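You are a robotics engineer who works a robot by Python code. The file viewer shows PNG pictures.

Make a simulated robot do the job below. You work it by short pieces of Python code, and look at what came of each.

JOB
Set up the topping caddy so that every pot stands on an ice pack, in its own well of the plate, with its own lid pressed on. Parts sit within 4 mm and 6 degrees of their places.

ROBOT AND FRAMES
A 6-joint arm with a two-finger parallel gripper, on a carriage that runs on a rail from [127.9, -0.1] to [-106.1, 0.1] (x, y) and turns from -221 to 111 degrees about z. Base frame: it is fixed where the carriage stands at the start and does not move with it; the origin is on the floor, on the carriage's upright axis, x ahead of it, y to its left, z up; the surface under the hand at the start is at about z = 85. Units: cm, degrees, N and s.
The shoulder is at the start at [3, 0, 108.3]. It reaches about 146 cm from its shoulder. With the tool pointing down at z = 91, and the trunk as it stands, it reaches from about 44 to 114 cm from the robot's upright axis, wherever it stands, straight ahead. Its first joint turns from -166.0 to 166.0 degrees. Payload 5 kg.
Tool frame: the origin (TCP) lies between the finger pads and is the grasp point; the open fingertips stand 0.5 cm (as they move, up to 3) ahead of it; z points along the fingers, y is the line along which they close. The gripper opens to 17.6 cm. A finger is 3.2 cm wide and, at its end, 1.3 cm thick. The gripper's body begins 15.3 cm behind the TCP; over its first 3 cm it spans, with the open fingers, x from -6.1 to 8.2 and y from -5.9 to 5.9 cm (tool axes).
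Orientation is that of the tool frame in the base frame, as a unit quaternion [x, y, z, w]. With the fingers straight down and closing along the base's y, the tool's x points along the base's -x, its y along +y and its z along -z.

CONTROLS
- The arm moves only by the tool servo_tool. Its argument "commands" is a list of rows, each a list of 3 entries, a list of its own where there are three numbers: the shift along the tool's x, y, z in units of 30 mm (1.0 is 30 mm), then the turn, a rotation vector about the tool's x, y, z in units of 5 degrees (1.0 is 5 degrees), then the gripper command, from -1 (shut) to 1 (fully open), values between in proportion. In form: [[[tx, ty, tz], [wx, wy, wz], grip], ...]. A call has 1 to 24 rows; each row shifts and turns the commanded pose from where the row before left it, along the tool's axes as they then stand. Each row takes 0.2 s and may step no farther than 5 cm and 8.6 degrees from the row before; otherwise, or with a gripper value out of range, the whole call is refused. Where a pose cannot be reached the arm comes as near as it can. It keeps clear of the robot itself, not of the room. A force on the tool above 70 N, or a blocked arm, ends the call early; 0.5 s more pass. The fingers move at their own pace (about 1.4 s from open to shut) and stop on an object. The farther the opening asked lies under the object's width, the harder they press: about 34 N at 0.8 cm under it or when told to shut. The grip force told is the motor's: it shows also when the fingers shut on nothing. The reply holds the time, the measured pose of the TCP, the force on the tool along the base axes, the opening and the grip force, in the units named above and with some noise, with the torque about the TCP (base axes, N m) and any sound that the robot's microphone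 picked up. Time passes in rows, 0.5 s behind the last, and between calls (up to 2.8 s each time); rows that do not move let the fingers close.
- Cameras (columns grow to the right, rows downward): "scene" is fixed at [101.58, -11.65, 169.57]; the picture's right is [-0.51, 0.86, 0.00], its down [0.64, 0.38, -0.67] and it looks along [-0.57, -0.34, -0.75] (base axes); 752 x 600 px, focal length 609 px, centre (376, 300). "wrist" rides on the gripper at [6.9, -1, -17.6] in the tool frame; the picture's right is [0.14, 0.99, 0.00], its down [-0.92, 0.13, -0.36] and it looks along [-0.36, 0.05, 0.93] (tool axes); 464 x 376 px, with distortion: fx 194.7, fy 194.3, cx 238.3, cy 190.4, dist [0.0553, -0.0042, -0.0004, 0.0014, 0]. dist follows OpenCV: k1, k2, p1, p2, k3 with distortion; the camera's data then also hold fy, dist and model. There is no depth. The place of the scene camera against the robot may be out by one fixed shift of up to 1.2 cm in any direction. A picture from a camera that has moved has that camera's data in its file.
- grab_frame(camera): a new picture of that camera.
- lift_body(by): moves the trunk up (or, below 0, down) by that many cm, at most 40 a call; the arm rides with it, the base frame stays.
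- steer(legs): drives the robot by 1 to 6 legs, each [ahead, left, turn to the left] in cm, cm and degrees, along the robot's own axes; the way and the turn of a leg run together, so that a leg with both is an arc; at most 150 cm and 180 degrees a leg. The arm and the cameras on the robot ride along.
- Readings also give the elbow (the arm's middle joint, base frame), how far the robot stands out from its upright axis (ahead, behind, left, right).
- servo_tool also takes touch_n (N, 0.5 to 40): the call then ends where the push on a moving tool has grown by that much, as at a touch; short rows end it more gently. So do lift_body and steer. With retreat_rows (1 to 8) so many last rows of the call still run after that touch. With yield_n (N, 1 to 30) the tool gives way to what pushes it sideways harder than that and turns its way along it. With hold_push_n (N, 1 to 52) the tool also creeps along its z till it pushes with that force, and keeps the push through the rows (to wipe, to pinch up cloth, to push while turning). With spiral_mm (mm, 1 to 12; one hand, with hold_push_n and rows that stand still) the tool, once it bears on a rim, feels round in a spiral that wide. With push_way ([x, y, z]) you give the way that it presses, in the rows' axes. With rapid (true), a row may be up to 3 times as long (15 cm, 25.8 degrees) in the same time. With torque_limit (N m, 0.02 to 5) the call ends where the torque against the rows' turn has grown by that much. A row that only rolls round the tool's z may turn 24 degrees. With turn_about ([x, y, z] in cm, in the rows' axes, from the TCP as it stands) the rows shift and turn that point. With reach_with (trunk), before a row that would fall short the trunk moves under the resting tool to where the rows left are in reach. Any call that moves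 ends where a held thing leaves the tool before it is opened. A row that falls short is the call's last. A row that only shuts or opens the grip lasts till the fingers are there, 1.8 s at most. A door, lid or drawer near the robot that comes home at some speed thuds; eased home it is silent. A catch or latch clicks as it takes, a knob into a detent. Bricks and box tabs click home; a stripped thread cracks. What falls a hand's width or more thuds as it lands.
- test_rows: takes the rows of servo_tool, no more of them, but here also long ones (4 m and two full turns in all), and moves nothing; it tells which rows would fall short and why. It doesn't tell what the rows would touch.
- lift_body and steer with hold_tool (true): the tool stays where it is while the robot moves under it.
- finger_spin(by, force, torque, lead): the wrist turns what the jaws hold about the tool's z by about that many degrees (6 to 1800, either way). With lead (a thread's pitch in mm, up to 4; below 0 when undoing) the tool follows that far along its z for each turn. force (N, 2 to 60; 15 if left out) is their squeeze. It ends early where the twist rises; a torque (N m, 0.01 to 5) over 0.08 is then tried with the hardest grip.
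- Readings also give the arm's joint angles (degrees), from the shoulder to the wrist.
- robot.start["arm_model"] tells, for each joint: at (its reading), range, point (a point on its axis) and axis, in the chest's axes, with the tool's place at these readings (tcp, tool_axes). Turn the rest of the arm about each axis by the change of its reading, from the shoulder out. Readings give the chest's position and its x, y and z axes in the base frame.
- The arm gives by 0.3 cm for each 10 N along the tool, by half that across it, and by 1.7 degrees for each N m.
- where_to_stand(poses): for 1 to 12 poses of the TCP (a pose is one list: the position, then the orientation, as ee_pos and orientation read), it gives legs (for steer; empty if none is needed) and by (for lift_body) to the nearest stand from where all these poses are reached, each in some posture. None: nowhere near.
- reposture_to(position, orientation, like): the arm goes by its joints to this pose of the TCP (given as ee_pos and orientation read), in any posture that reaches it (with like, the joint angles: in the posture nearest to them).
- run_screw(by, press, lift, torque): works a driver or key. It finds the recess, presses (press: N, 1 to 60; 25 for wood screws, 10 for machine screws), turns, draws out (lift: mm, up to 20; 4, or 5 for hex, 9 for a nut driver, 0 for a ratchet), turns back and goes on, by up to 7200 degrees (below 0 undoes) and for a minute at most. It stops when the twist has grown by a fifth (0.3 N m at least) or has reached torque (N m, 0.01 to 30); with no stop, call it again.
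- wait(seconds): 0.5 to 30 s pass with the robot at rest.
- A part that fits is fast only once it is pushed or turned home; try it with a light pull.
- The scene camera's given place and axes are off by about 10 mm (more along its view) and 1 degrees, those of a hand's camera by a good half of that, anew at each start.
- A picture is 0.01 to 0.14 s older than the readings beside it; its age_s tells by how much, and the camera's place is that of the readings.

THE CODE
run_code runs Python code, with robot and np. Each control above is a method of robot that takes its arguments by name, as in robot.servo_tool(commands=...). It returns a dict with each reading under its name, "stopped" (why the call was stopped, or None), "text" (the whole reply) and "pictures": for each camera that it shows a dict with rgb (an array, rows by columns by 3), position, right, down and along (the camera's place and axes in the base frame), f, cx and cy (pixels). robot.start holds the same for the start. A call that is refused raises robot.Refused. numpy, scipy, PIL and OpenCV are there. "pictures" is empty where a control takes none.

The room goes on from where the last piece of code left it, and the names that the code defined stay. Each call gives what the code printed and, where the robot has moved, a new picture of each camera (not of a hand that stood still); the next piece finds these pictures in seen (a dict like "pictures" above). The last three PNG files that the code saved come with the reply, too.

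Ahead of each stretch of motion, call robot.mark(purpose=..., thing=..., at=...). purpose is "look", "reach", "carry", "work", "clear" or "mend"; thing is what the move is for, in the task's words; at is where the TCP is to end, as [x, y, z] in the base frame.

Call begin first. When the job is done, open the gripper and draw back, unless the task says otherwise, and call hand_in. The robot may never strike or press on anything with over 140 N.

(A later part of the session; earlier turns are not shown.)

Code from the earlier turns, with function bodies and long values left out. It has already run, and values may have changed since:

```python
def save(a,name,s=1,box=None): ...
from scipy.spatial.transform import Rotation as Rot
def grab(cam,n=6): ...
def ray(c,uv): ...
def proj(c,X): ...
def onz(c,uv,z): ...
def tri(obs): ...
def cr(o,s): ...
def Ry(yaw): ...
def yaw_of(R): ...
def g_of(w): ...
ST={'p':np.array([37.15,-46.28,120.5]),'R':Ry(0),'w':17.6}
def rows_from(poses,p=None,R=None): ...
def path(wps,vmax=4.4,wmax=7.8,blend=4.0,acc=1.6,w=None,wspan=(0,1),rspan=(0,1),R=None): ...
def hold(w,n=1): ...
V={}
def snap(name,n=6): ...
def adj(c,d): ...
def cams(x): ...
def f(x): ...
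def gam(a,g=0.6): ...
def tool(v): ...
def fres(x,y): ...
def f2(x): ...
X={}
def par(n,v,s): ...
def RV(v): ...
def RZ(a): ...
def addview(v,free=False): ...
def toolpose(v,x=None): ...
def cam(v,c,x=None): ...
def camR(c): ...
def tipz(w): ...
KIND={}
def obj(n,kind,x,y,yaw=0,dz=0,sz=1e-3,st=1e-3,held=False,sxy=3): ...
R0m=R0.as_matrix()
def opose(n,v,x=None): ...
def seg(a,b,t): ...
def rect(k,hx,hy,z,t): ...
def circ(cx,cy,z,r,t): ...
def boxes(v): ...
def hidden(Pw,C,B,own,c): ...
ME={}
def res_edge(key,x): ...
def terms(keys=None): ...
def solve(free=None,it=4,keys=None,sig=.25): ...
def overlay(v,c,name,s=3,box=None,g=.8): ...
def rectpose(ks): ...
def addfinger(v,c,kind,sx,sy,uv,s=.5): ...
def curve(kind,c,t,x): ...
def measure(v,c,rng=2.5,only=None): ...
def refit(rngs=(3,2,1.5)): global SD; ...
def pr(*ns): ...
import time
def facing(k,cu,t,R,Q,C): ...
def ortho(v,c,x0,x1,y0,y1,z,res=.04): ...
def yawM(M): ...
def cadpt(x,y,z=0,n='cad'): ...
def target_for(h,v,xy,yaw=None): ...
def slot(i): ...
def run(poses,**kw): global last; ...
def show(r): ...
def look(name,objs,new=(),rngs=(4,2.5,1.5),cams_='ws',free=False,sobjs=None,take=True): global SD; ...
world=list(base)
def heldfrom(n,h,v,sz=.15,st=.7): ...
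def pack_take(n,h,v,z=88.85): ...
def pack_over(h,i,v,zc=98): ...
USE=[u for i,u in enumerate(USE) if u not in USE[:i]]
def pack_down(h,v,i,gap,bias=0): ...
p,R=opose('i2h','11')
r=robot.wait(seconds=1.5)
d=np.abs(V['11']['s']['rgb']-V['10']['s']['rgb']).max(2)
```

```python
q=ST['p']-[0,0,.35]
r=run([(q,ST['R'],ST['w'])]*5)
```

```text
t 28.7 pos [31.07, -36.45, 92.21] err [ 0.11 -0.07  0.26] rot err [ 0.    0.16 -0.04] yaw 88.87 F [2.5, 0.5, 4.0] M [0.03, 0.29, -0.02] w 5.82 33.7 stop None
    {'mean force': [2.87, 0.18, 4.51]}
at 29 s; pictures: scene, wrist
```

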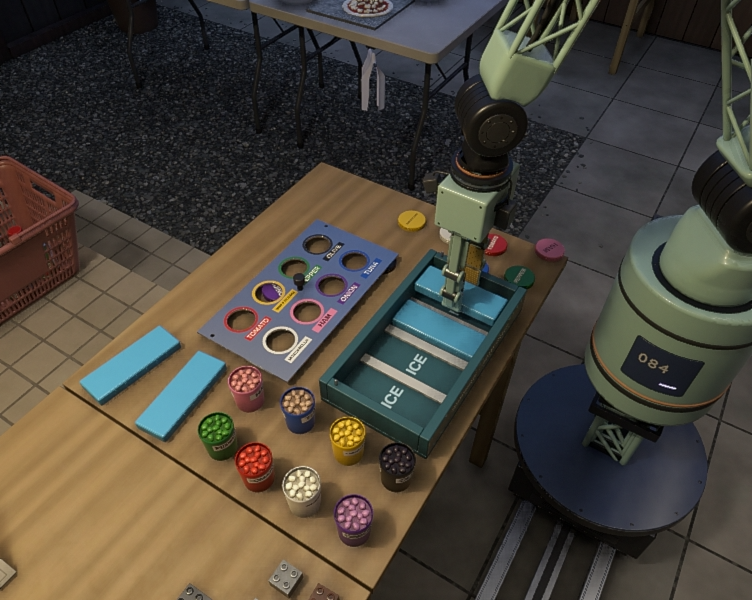

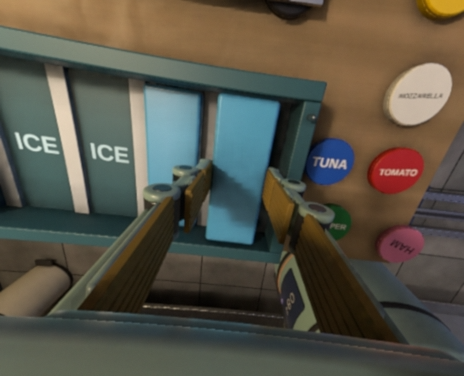

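```python
def tilt_poses(h,v,i,sgn,sched,w):
    """sgn=+1: lean towards +x. sched: (height of the pack's low edge over the floor, lean)"""
    xy,yw,oz=target_for(h,v,slot(i),X['cad'][5]+90); Rc=RZ(X['cad'][5]); out=[]
    piv=np.r_[slot(i)[:2],85.8]+Rc@[sgn*2.9,0,0]; t0=np.r_[xy,85.8-oz]
    for hh,th in sched:
        Q=Rot.from_rotvec(Rc@[0,sgn*th,0],degrees=True); out.append((piv+[0,0,hh]+Q.apply(t0-piv),Q*Ry(yw),w))
    return out
ps=tilt_poses('i2h','11',0,1,[(2.55,1.5),(2.1,4),(1.6,6.5),(1.1,8.5),(.7,9),(.5,9),(.35,9)],4.7)
for q in ps: print(q[0])
robot.mark(purpose='carry',thing='ice pack',at=ps[-1][0].tolist())
r=run(ps+ps[-1:]*2,touch_n=6)
look('12',world+['i2h'],free=bool(r['stopped'])); p,R=opose('i2h','12'); print('pack',p,yawM(R),'low edge',p+R@[0,-2.9,0],'high',p+R@[0,2.9,0],'slot',slot(0))
save(gam(V['12']['w']['rgb'],.7),'a.png',5,(140,70,340,270)); save(gam(V['12']['s']['rgb'],.7),'b.png',7,(390,220,540,360))
```

```text
[ 31.05 -36.4   92.29]
[ 31.22 -36.4   91.96]
[ 31.4  -36.4   91.57]
[ 31.55 -36.4   91.16]
[ 31.59 -36.4   90.78]
[ 31.59 -36.4   90.58]
[ 31.59 -36.4   90.43]
t 30.7 pos [31.7, -36.4, 90.51] err [0.11 0.   0.08] rot err [ 0.12 -0.08 -0.02] yaw 89.02 F [0.0, -0.2, -2.3] M [-0.03, -0.02, 0.02] w 5.82 33.0 stop None
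    {'mean force': [0.02, -0.24, -2.12]}
v12 [-0.073, -0.134, 0.085, 0.008, -0.081, -0.068] +- [0.05, 0.03, 0.02, 0.01, 0.01, 0.01]
fit {('w', 'k1'): (0.45, 40)}
pack [ 31.03 -36.5   86.55] 89.41826288792198 low edge [ 33.9  -36.53  86.1 ] high [ 28.17 -36.47  86.99] slot [ 31.02 -36.54  85.  ]
at 31 s; pictures: scene, wrist, a.png, b.png
```

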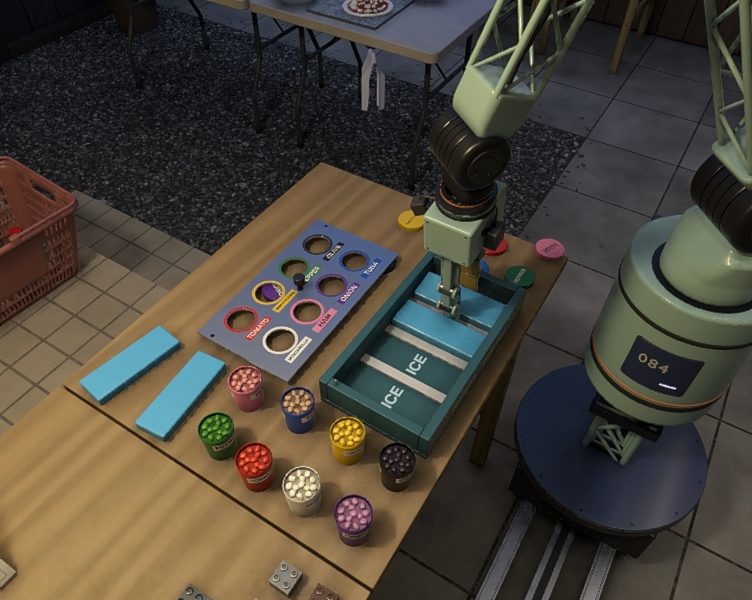

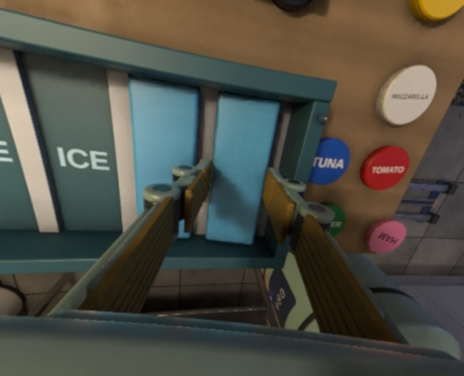

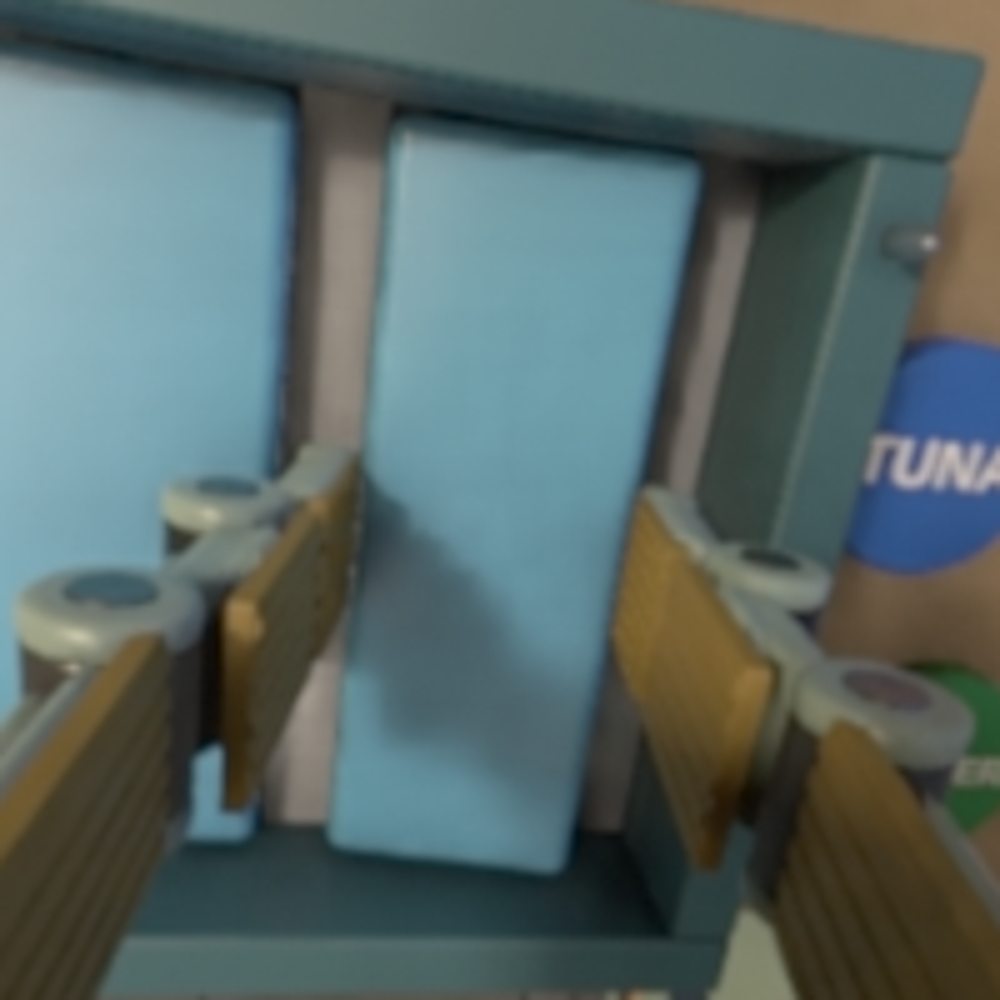

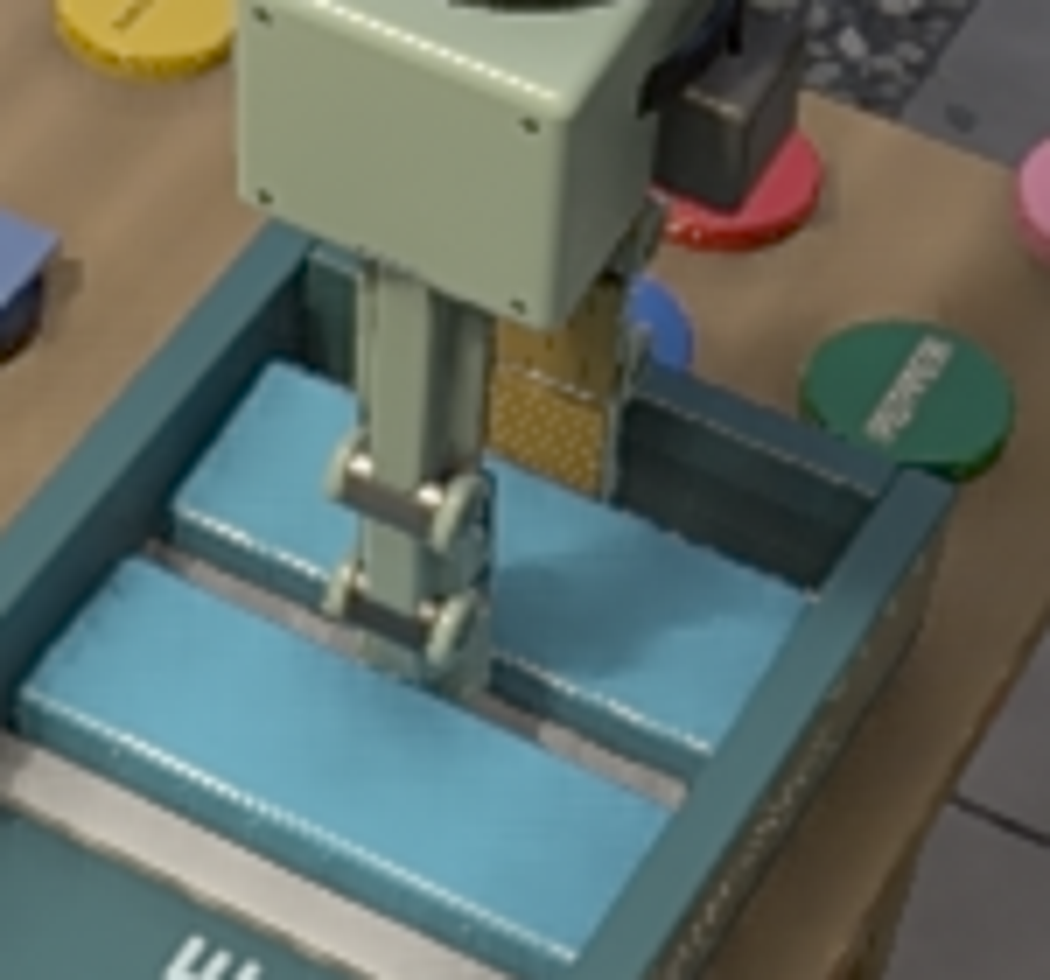

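```python
robot.mark(purpose='clear',thing='ice pack',at=[32.6,-36.4,97])
r=run(hold(6.22,2))
obj('k0','pack',*slot(0)[:2],X['cad'][5]+90,dz=.85,sz=.3,st=3); world.append('k0')
look('13',world,['k0','k1']); print(slot(0),slot(1))
overlay('13','w','a.png',5,(120,70,340,270)); save(gam(V['13']['s']['rgb'],.7),'b.png',7,(390,220,540,360))
```

```text
t 31.7 pos [31.74, -36.41, 90.52] err [ 0.15 -0.01  0.09] rot err [ 0.12 -0.08 -0.02] yaw 89.02 F [1.9, 0.5, 0.3] M [-0.02, 0.0, -0.05] w 6.21 0.0 stop None
    {'mean force': [1.47, 0.12, 0.24]}
v13 [-0.034, -0.155, 0.082, 0.021, -0.093, -0.061] +- [0.05, 0.03, 0.02, 0.01, 0.01, 0.01]
k0 [31.151, -36.484, 0.953, -0.059, -0.773, 89.368] +- [0.02, 0.01, 0.03, 0.3, 0.44, 0.13]
k1 [38.727, -36.397, 0.865, -0.217, 1.439, 89.222] +- [0.01, 0.01, 0.02, 0.24, 0.34, 0.11]
fit {('w', 'Lcorn'): (0.36, 9), ('w', 'k1'): (0.18, 31), ('w', 'k0'): (0.16, 76), ('s', 'k1'): (0.78, 49), ('s', 'k0'): (0.1, 30)}
[ 31.02 -36.54  85.  ] [ 38.82 -36.64  85.  ]
at 32 s; pictures: scene, wrist, a.png, b.png
```

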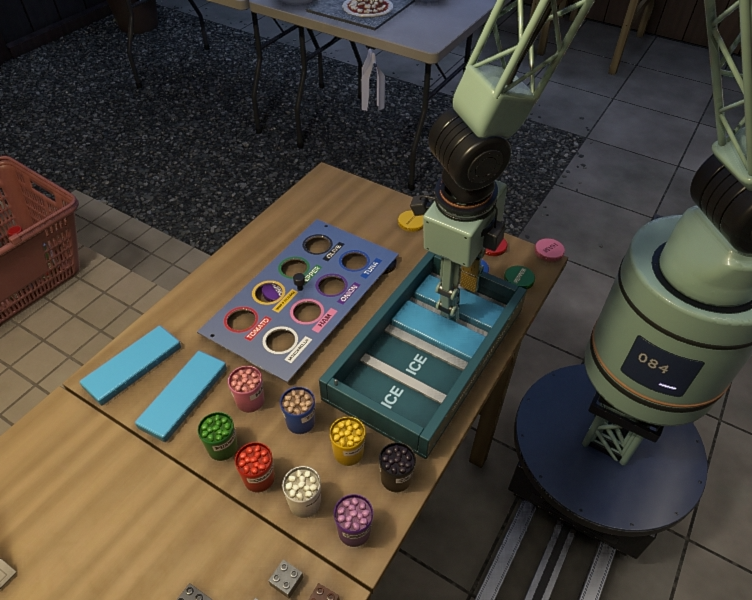

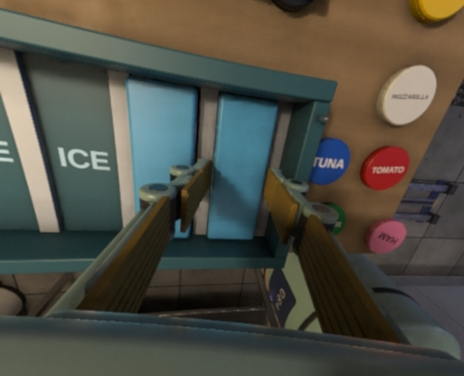

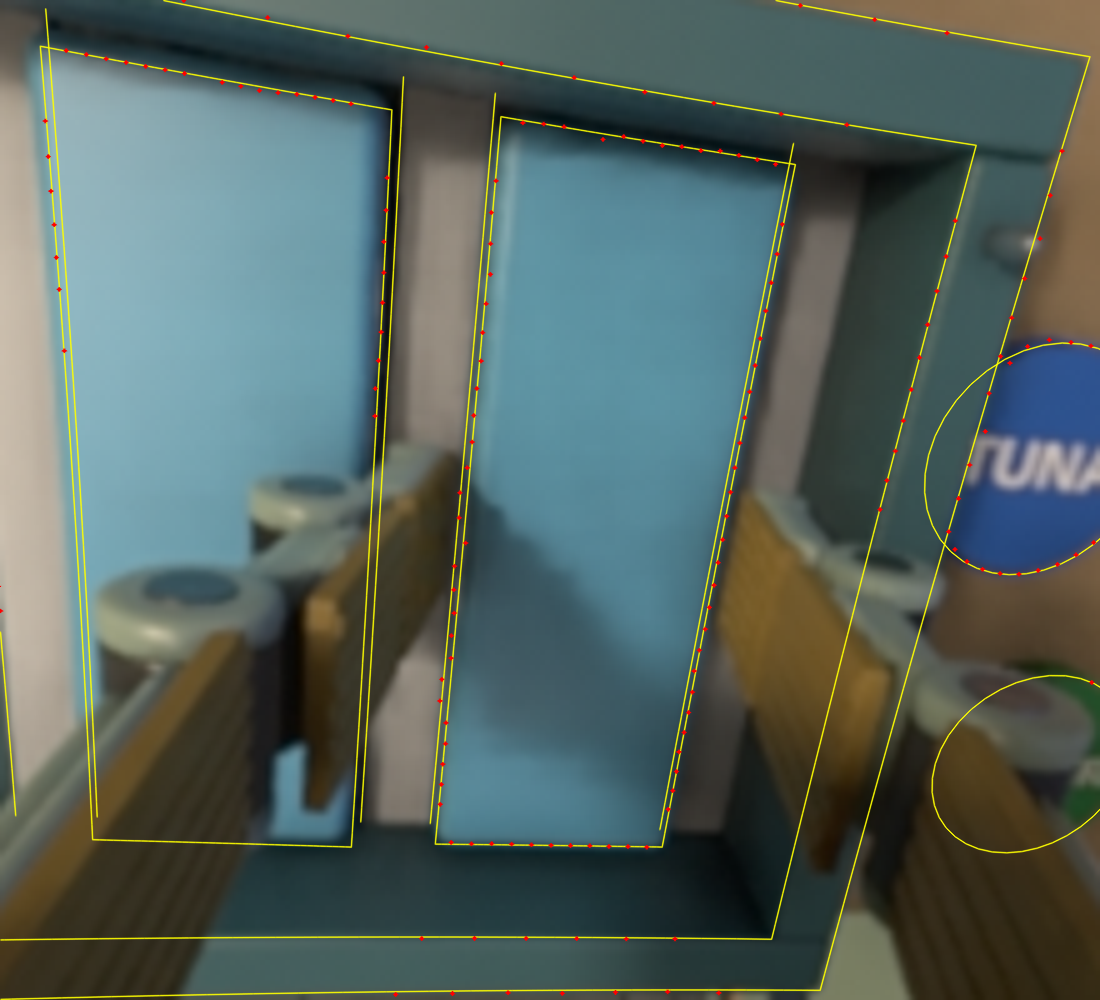

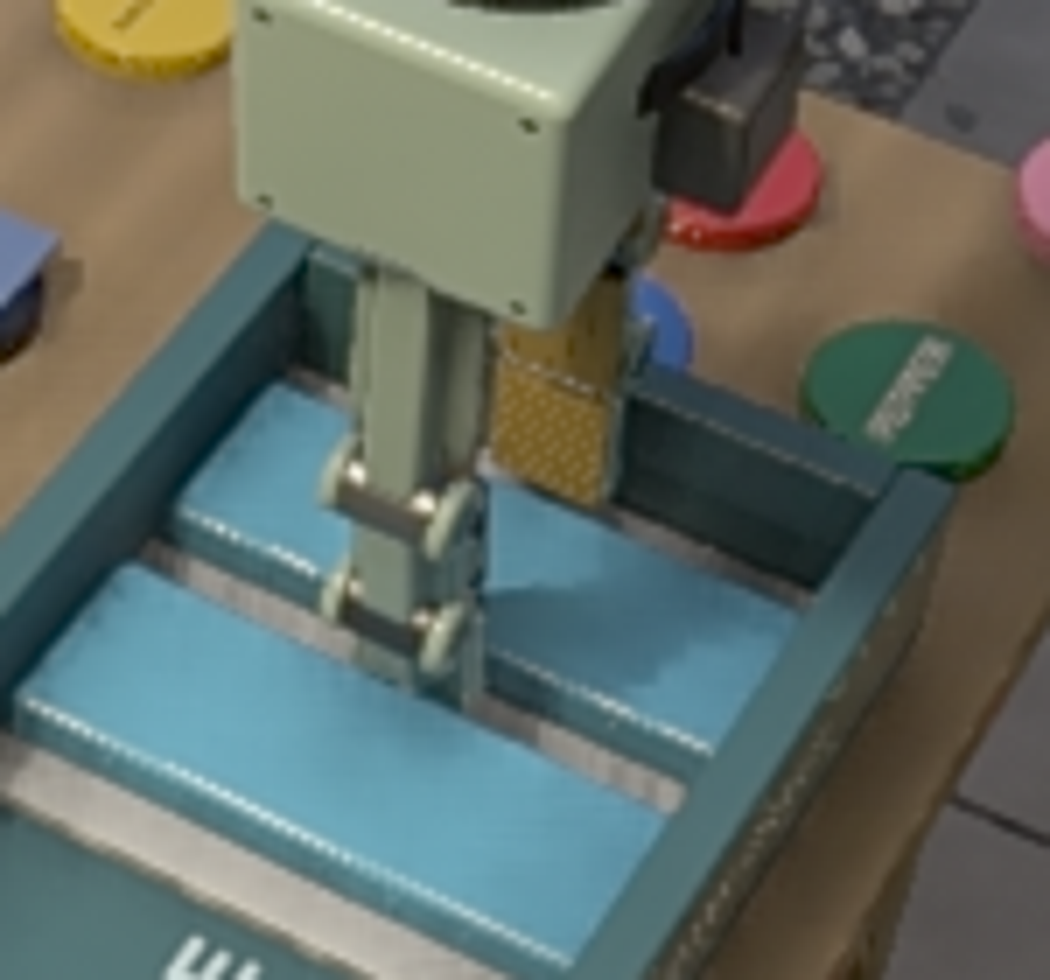

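```python
NOFIT={'k0','k1','k2','k3'}
for k in list(ME):
    if k[2] in NOFIT: del ME[k]
_measure=measure
def measure(v,c,rng=2.5,only=None):
    o=[n for n in (only or V[v]['objs']) if n not in NOFIT]
    if o: _measure(v,c,rng,o)
X['k1'][:]=[*slot(1)[:2],.85,0,0,X['cad'][5]+90]
def pack_reach(n,v,up):
    q=X[n]; robot.mark(purpose='reach',thing='ice pack',at=[q[0],q[1],88.88])
    ps=path([ST['p']+up,[q[0],q[1],98],[q[0],q[1],91.8]],R=Ry(q[5]),rspan=(.13,.88),w=7.0,wspan=(.2,.6),blend=4)
    t=robot.test_rows(commands=rows_from(ps))['text']; assert t=='every row is in reach',t
    run(ps); world.remove(n); obj(n+'b','pack',q[0],q[1],q[5]); world.append(n+'b')
    look(v,world,[n+'b']); pr(n)
pack_reach('i4','14',[.8,0,8])
overlay('14','w','a.png',2); overlay('14','s','b.png',3,(180,200,590,520))
```

```text
t 35.6 pos [72.17, -65.73, 91.8] err [0.12 0.09 0.  ] rot err [ 0.11  0.   -0.11] yaw 4.81 F [0.4, 0.8, 0.1] M [-0.04, 0.03, -0.01] w 7.03 0.0 stop None
v14 [0.029, 0.123, 0.055, 0.066, 0.019, 0.007] +- [0.06, 0.07, 0.03, 0.01, 0.01, 0.01]
i4b [72.023, -65.829, -0.0, -0.0, -0.0, 4.945] +- [0.01, 0.01, 0.0, 0.0, 0.0, 0.11]
fit {('w', 'Ptom'): (0.64, 13), ('w', 'i4b'): (0.17, 74), ('s', 'i4b'): (0.13, 43)}
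i4 [72.047, -65.815, -0.0, -0.0, -0.0, 4.921] +- [0.06, 0.06, 0.0, 0.0, 0.0, 0.21]
at 36 s; pictures: scene, wrist, a.png, b.png
```

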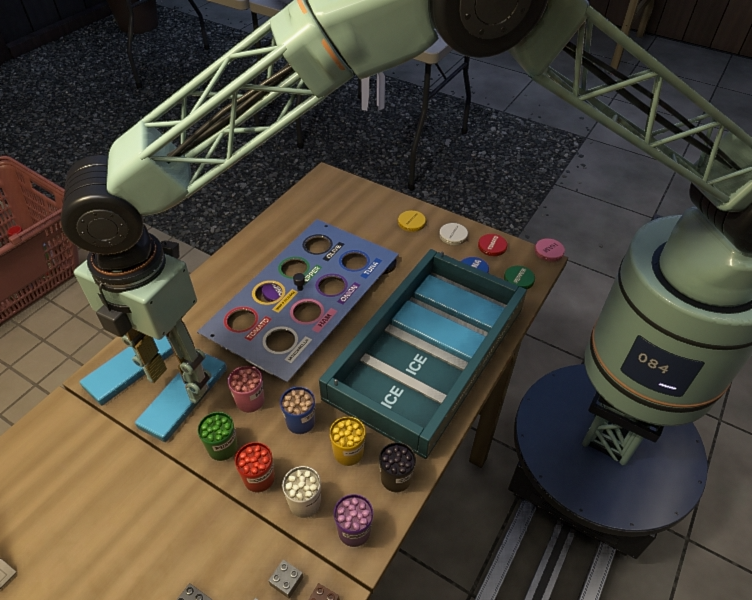

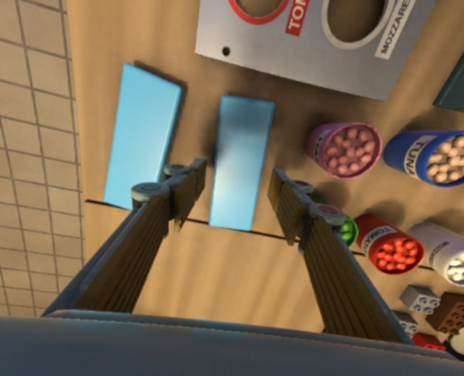

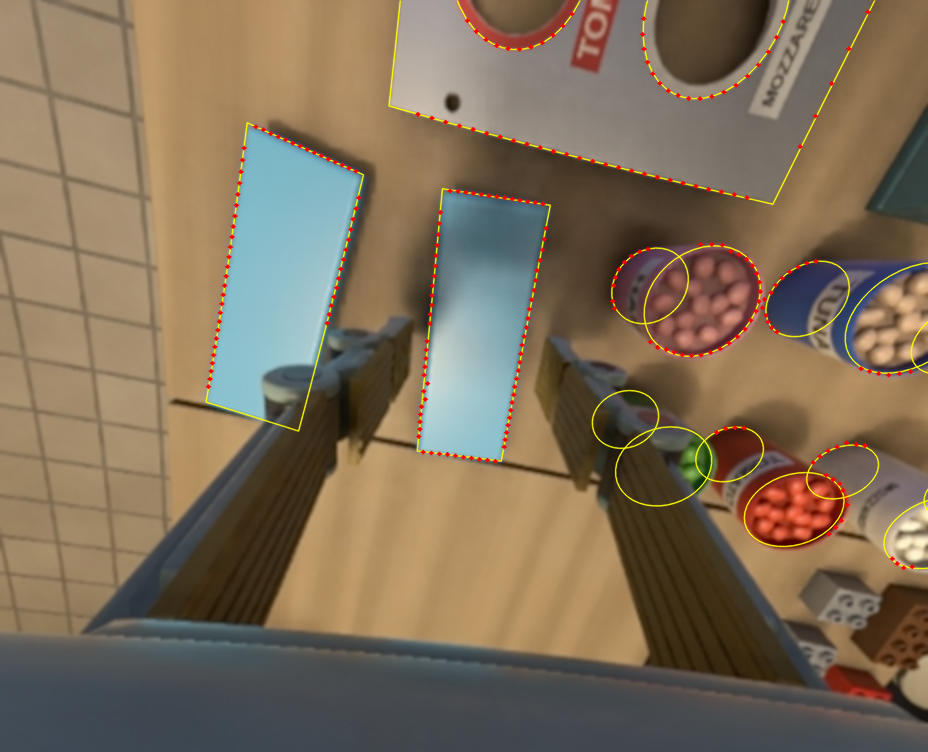

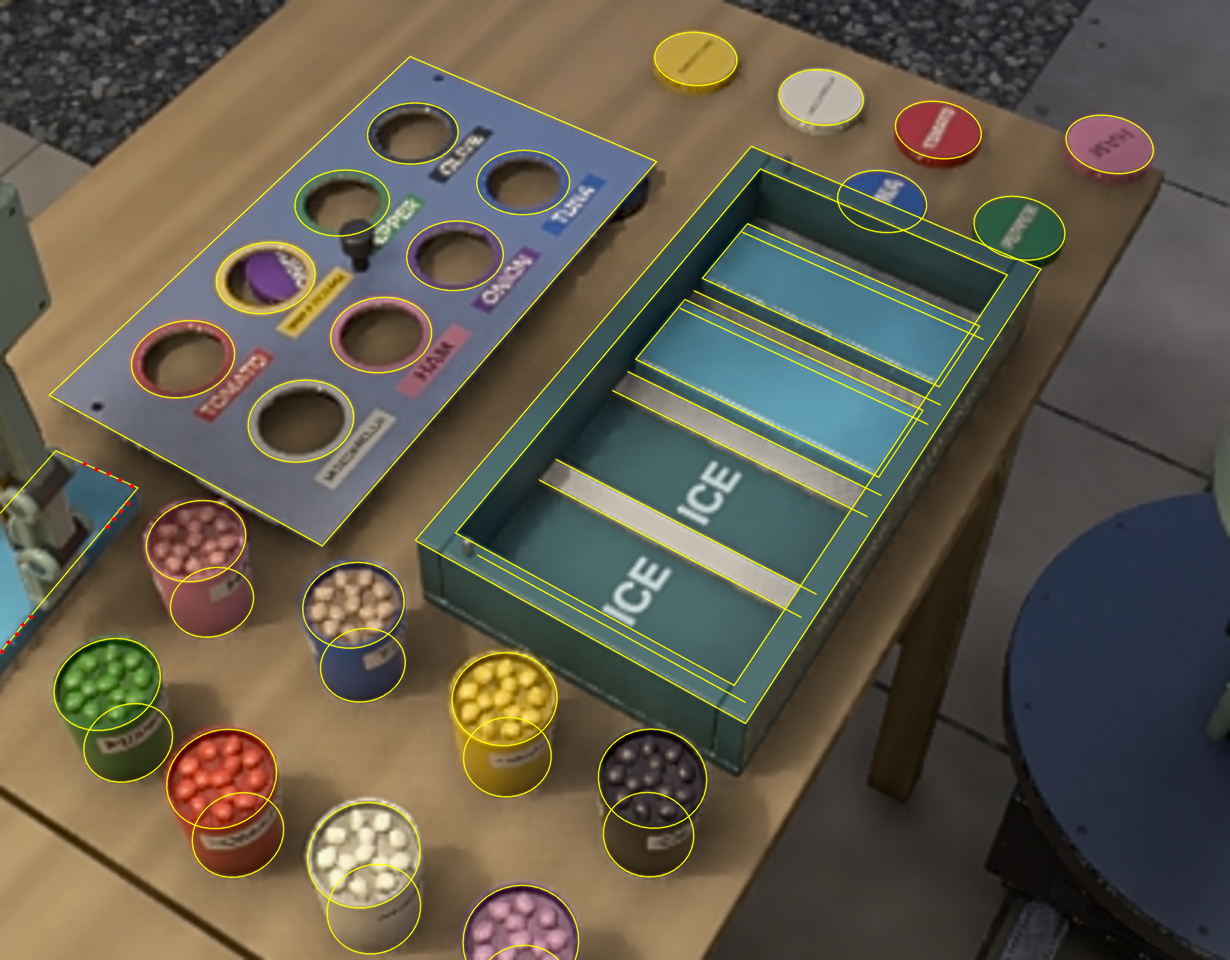

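```python
X['i4b'][:2]-=[.08,.04]
pack_take('i4b','i4h','15',88.85); pack_over('i4h',3,'16',zc=98.5)
overlay('16','w','a.png',2)
```

```text
t 36.6 pos [71.95, -65.85, 88.79] err [ 0.01  0.02 -0.06] rot err [ 0.   -0.11 -0.13] yaw 4.81 F [-0.3, 0.5, -1.2] M [-0.01, 0.0, -0.01] w 7.03 0.0 stop None
v15 [0.05, 0.075, 0.093, 0.103, -0.021, -0.028] +- [0.05, 0.07, 0.03, 0.01, 0.01, 0.01]
i4bc [72.025, -65.851, 0.0, -0.0, -0.0, 4.966] +- [0.01, 0.01, 0.0, 0.0, 0.0, 0.1]
fit {('w', 'Pham'): (0.47, 31), ('w', 'Pmoz'): (0.37, 7), ('w', 'i4bc'): (0.15, 78), ('s', 'i4bc'): (0.15, 42)}
t 37.6 pos [71.94, -65.85, 88.83] err [-0.    0.02 -0.02] rot err [ 0.   -0.11 -0.02] yaw 4.93 F [-1.1, 0.9, -0.3] M [-0.03, -0.01, -0.04] w 5.78 33.8 stop None
    {'mean force': [-0.08, -0.07, 0.25]}
t 41.3 pos [54.39, -36.76, 95.68] err [-0.05  0.07  0.08] rot err [ 0.08 -0.08 -0.05] yaw 89.35 F [-0.3, -0.7, -1.1] M [0.04, -0.01, 0.0] w 5.78 33.2 stop None
v16 [0.072, -0.232, 0.014, 0.029, -0.023, -0.02] +- [0.06, 0.03, 0.02, 0.01, 0.01, 0.01]
i4h [-0.028, -0.042, -3.783, -0.49, -0.003, 0.029] +- [0.01, 0.01, 0.03, 0.44, 0.23, 0.1]
fit {('w', 'Ptuna'): (0.68, 36), ('w', 'Poni'): (0.44, 29), ('w', 'i4h'): (0.09, 64), ('s', 'i4h'): (0.17, 39)}
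(array([ 54.31, -36.81]), np.float64(89.23259310672942), np.float64(-3.773474649855288)) [ 54.44 -36.83  95.6 ] 89.40577156550313
at 41 s; pictures: scene, wrist, a.png
```

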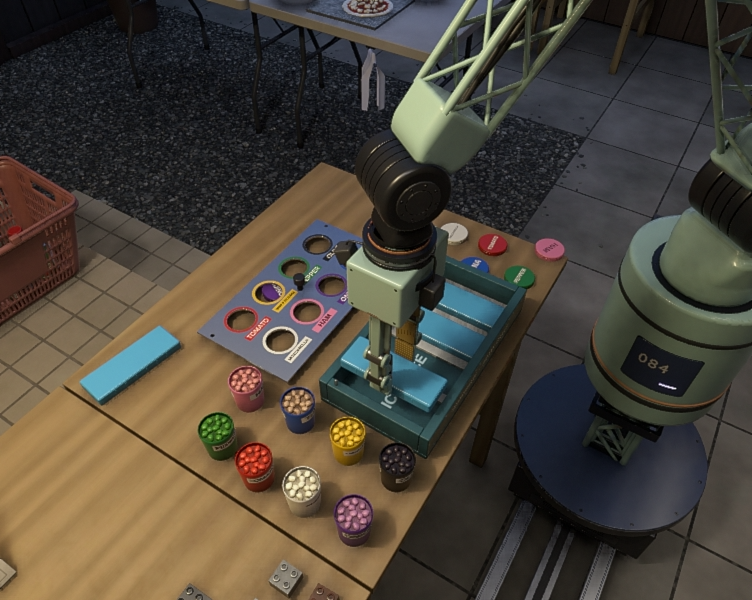

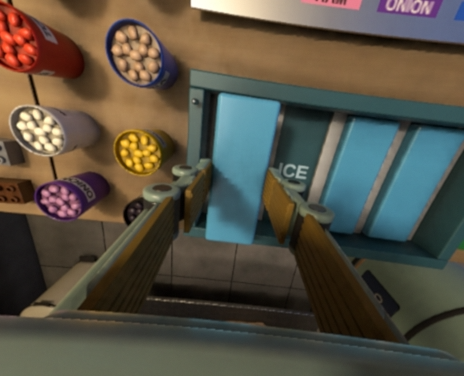

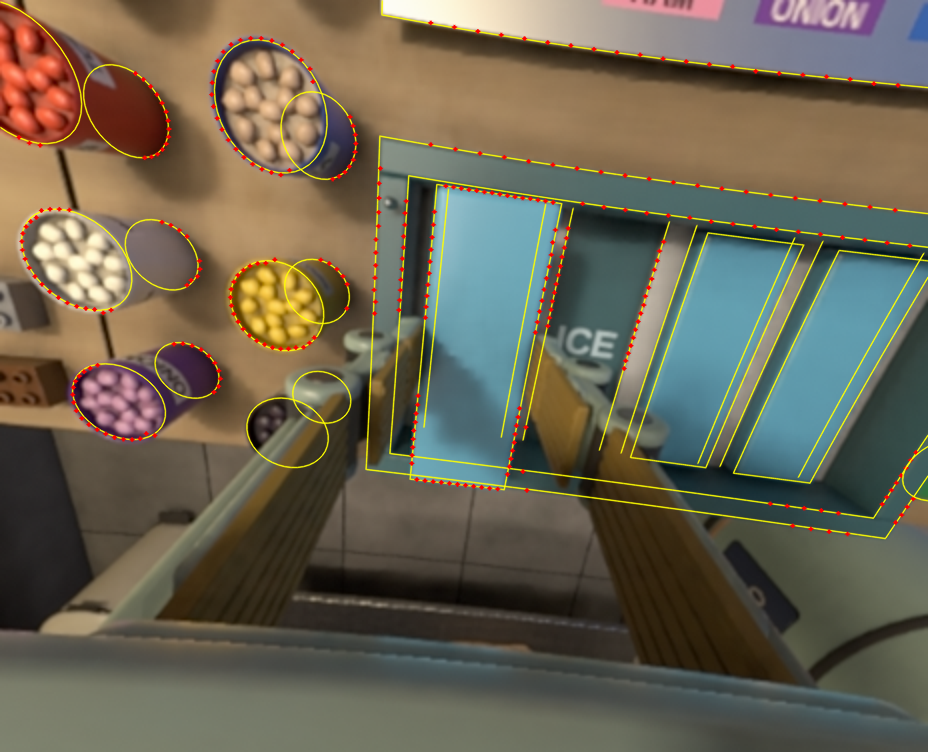

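```python
t0=time.time(); refit((1.5,)); print(time.time()-t0); pr('cs','cw','Dpack','Dcaddy','Dplate','Dpot','cad','pl','i4h','v16','tipo')
ps=tilt_poses('i4h','16',3,-1,[(5.3,1.5),(4.2,4.5),(3.0,8),(1.9,10.5),(1.0,10.5),(.5,10.5),(.22,10.5)],4.7)
robot.mark(purpose='carry',thing='ice pack',at=ps[-1][0].tolist())
r=run(ps+ps[-1:]*2,touch_n=6)
look('17',world+['i4h'],free=bool(r['stopped'])); p,R=opose('i4h','17'); print('pack',p,yawM(R),'low edge',p+R@[0,2.9,0],'high',p+R@[0,-2.9,0],'slot',slot(3))
```

```text
n 6418 mad 0.2006618849651751
5.1632161140441895
cs [0.702, -0.325, -1.093, 0.118, 1.38, -0.828] +- [0.03, 0.04, 0.03, 0.07, 0.06, 0.15]
cw [0.06, -0.166, -0.028, 0.07, 0.409, 0.24] +- [0.04, 0.04, 0.04, 0.02, 0.03, 0.04]
Dpack [7.954, 2.848, 1.687, 0.1] +- [0.01, 0.0, 0.03, 0.1]
Dcaddy [17.992, 9.853, 16.459, 8.378, 5.526, 1.367, 7.796, 0.846, 0.6] +- [0.01, 0.01, 0.01, 0.01, 0.03, 0.03, 0.01, 0.0, 0.3]
Dplate [18.048, 9.946, 3.025, 7.816, 4.406, -0.799, 17.1, -7.1, 0.35] +- [0.01, 0.01, 0.0, 0.01, 0.01, 0.01, 0.3, 0.3, 0.3]
Dpot [2.546, 5.796, 2.233] +- [0.01, 0.03, 0.01]
cad [42.689, -36.646, 0.0, -0.0, -0.0, -0.799] +- [0.02, 0.02, 0.0, 0.0, 0.0, 0.04]
pl [43.417, -62.539, 1.662, -0.104, -0.06, -0.016] +- [0.02, 0.02, 0.03, 0.06, 0.04, 0.04]
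i4h [-0.03, -0.036, -3.798, -0.655, 0.066, 0.032] +- [0.02, 0.02, 0.03, 0.45, 0.24, 0.11]
v16 [0.115, -0.14, -0.009, 0.018, 0.008, 0.012] +- [0.07, 0.05, 0.04, 0.02, 0.02, 0.02]
tipo [-0.032] +- [0.05]
t 44.1 pos [53.74, -36.79, 90.29] err [0.16 0.01 0.06] rot err [-0.01  0.19 -0.01] yaw 89.19 F [-0.1, 0.2, -2.3] M [-0.04, 0.0, 0.01] w 5.78 34.1 stop None
    {'mean force': [-0.43, -0.4, -1.81]}
v17 [-0.082, 0.058, 0.051, 0.016, -0.033, -0.002] +- [0.06, 0.04, 0.02, 0.01, 0.01, 0.01]
fit {('w', 'Ptuna'): (0.43, 24), ('w', 'Poni'): (0.42, 27)}
pack [ 54.37 -36.88  86.51] 89.27919533738523 low edge [ 51.52 -36.84  85.96] high [ 57.22 -36.91  87.07] slot [ 54.38 -36.81  85.  ]
at 44 s; pictures: scene, wrist
```

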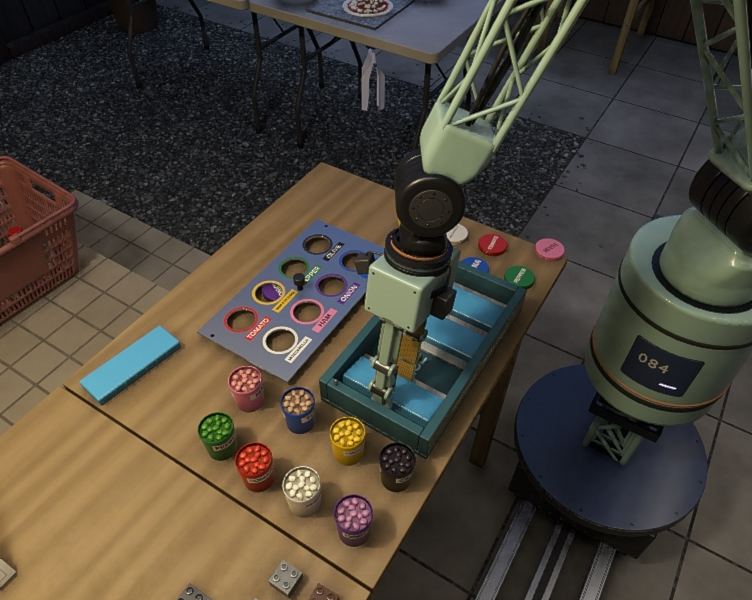

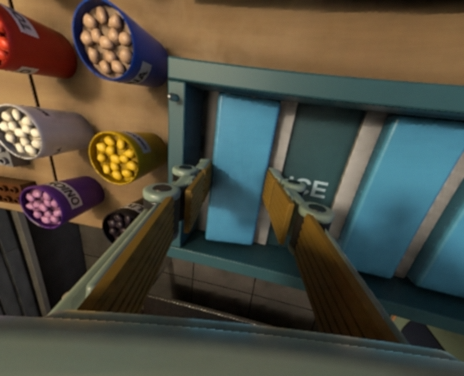

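```python
robot.mark(purpose='clear',thing='ice pack',at=[52.8,-36.8,97])
r=run(hold(6.18,2)); snap('18')
obj('k3','pack',*slot(3)[:2],X['cad'][5]+90,dz=.85,sz=.3,st=3); world.append('k3')
pack_reach('i3','19',[-.9,0,8])
overlay('19','w','a.png',2); overlay('19','s','b.png',4,(300,230,550,470)); save(V['18']['w']['rgb'],'c.png',3,(120,60,380,280))
```

```text
t 44.9 pos [53.69, -36.83, 90.14] err [ 0.11 -0.03 -0.09] rot err [-0.09  0.28  0.06] yaw 89.27 F [-0.6, -0.7, 1.0] M [0.03, 0.06, 0.01] w 6.19 0.0 stop None
    {'mean force': [-0.22, -0.06, 0.41]}
t 49.0 pos [71.95, -77.42, 91.71] err [-0.08 -0.07 -0.09] rot err [ 0.25  0.21 -0.03] yaw -8.72 F [-0.3, -0.6, -0.1] M [0.01, -0.01, 0.0] w 6.93 0.0 stop None
v19 [0.126, 0.064, -0.197, 0.116, -0.014, -0.043] +- [0.08, 0.09, 0.05, 0.02, 0.02, 0.02]
i3b [72.03, -77.331, 0.0, -0.0, -0.0, -8.703] +- [0.02, 0.02, 0.0, 0.0, 0.0, 0.12]
fit {('w', 'i3b'): (0.15, 73), ('s', 'i3b'): (0.28, 45)}
i3 [72.033, -77.35, 0.0, -0.0, 0.0, -8.688] +- [0.03, 0.03, 0.0, 0.0, 0.0, 0.09]
at 49 s; pictures: scene, wrist, a.png, b.png, c.png
```

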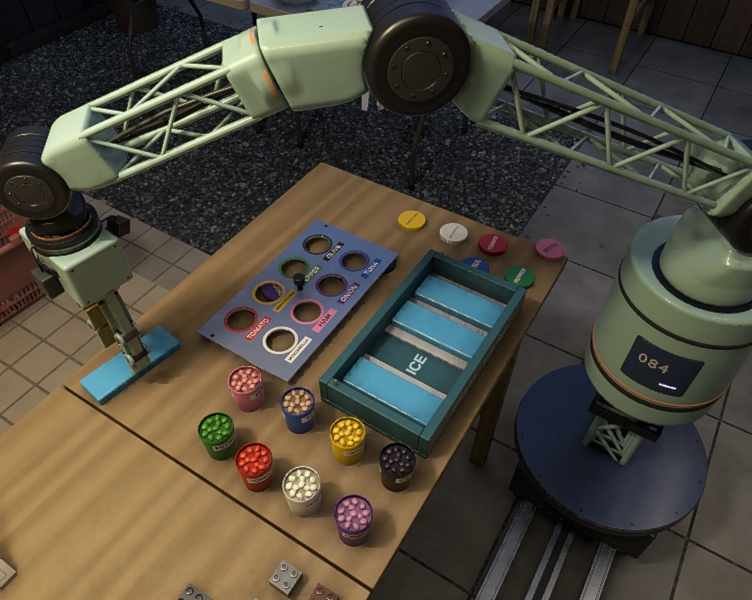

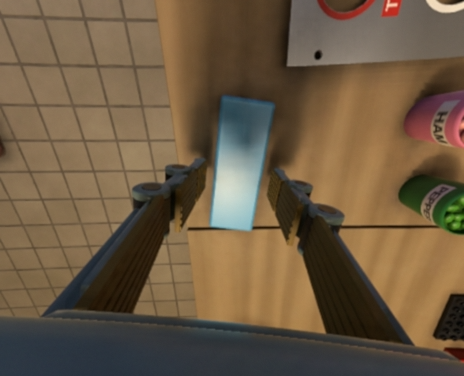

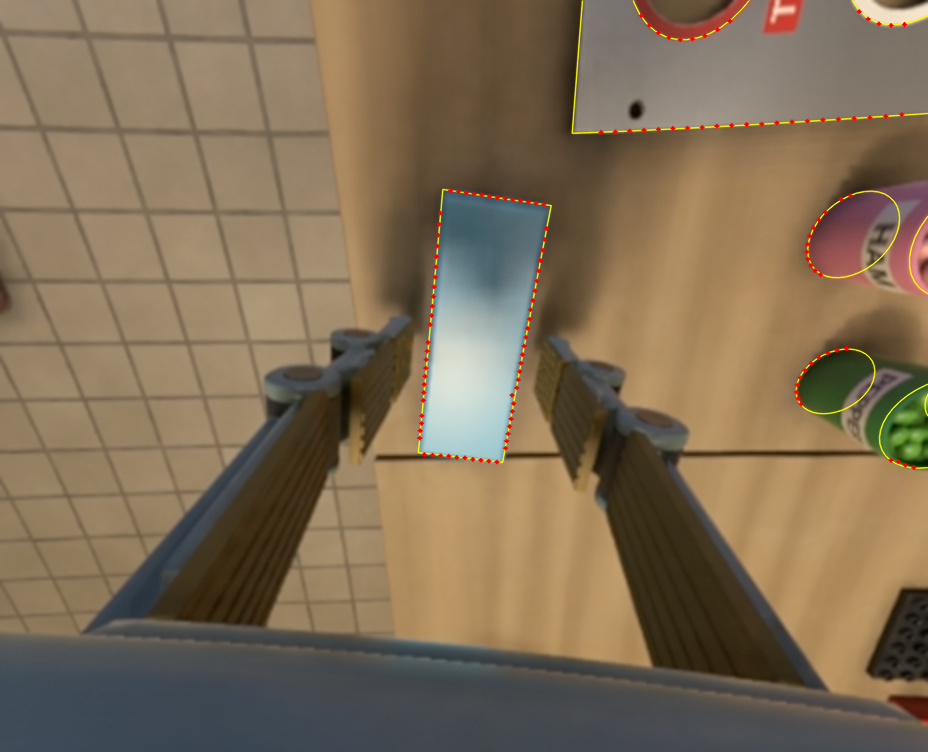

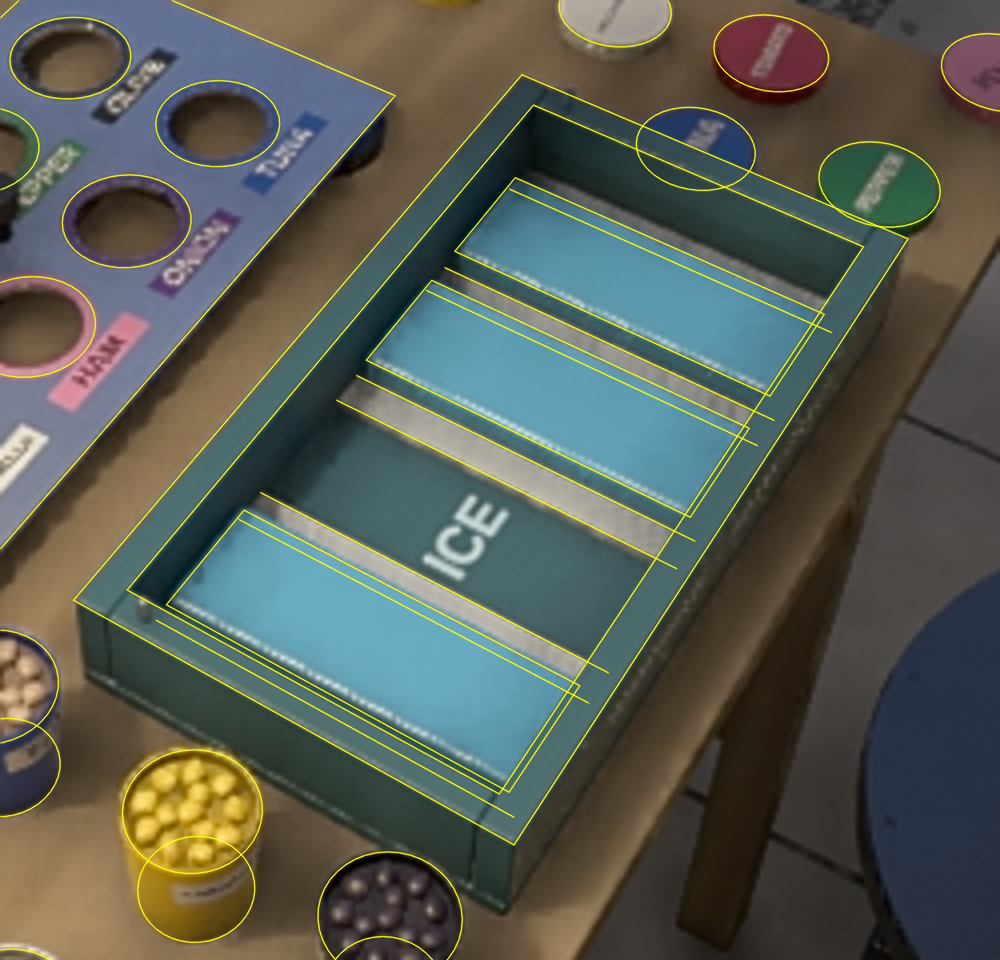

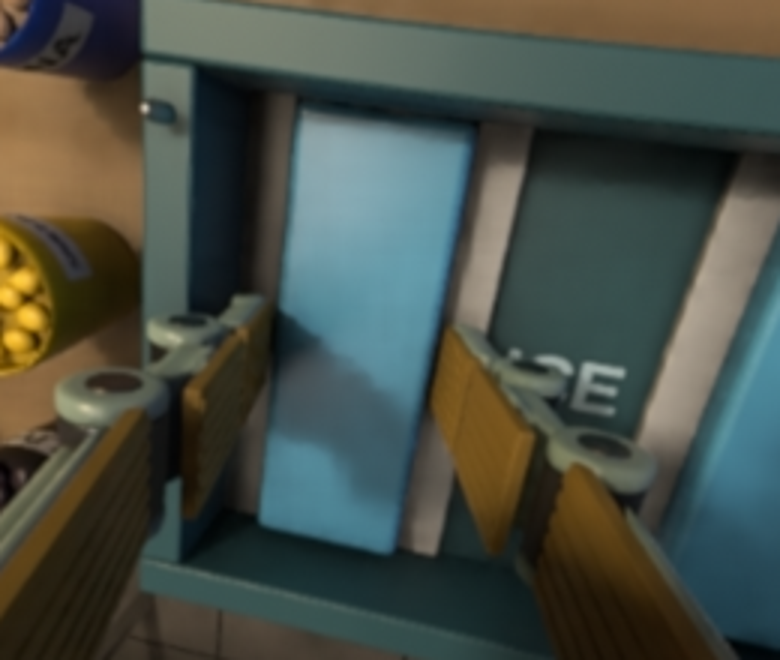

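```python
X['i3b'][:2]-=[.08,-.02]
pack_take('i3b','i3h','20',88.98); pack_over('i3h',2,'21',zc=98.5)
overlay('21','w','a.png',2)
```

```text
t 49.9 pos [72.02, -77.31, 88.99] err [0.07 0.   0.01] rot err [ 0.24  0.1  -0.02] yaw -8.72 F [0.3, 0.2, -0.5] M [-0.03, -0.01, 0.01] w 6.93 0.0 stop None
v20 [0.077, 0.039, -0.158, 0.093, 0.008, -0.005] +- [0.07, 0.1, 0.06, 0.02, 0.02, 0.02]
i3bc [72.016, -77.322, 0.0, -0.0, -0.0, -8.769] +- [0.02, 0.02, 0.0, 0.0, 0.0, 0.11]
fit {('w', 'i3bc'): (0.11, 74), ('s', 'i3bc'): (0.27, 43)}
t 50.6 pos [72.01, -77.31, 89.02] err [0.06 0.   0.04] rot err [ 0.24  0.1  -0.02] yaw -8.72 F [-1.5, 0.6, 1.5] M [0.01, -0.23, 0.01] w 5.81 33.6 stop None
    {'mean force': [-0.11, 0.03, 0.09]}
t 54.7 pos [46.65, -36.72, 95.67] err [ 0.1  -0.05  0.07] rot err [ 0.24 -0.24 -0.16] yaw 89.19 F [-0.3, 0.9, -1.1] M [-0.03, -0.01, 0.03] w 5.81 33.6 stop None
v21 [0.14, -0.003, -0.093, 0.006, 0.041, -0.095] +- [0.05, 0.03, 0.02, 0.01, 0.01, 0.01]
i3h [-0.049, -0.014, -3.987, -0.513, -0.227, 0.196] +- [0.01, 0.01, 0.03, 0.45, 0.23, 0.11]
fit {('w', 'Ptuna'): (0.37, 19), ('w', 'Pcorn'): (0.53, 28), ('w', 'Poliv'): (0.38, 18), ('w', 'i3h'): (0.1, 64), ('s', 'i3h'): (0.18, 37)}
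(array([ 46.53, -36.7 ]), np.float64(89.15553864677439), np.float64(-4.086284284989617)) [ 46.55 -36.67  95.6 ] 89.35108083720694
at 55 s; pictures: scene, wrist, a.png
```

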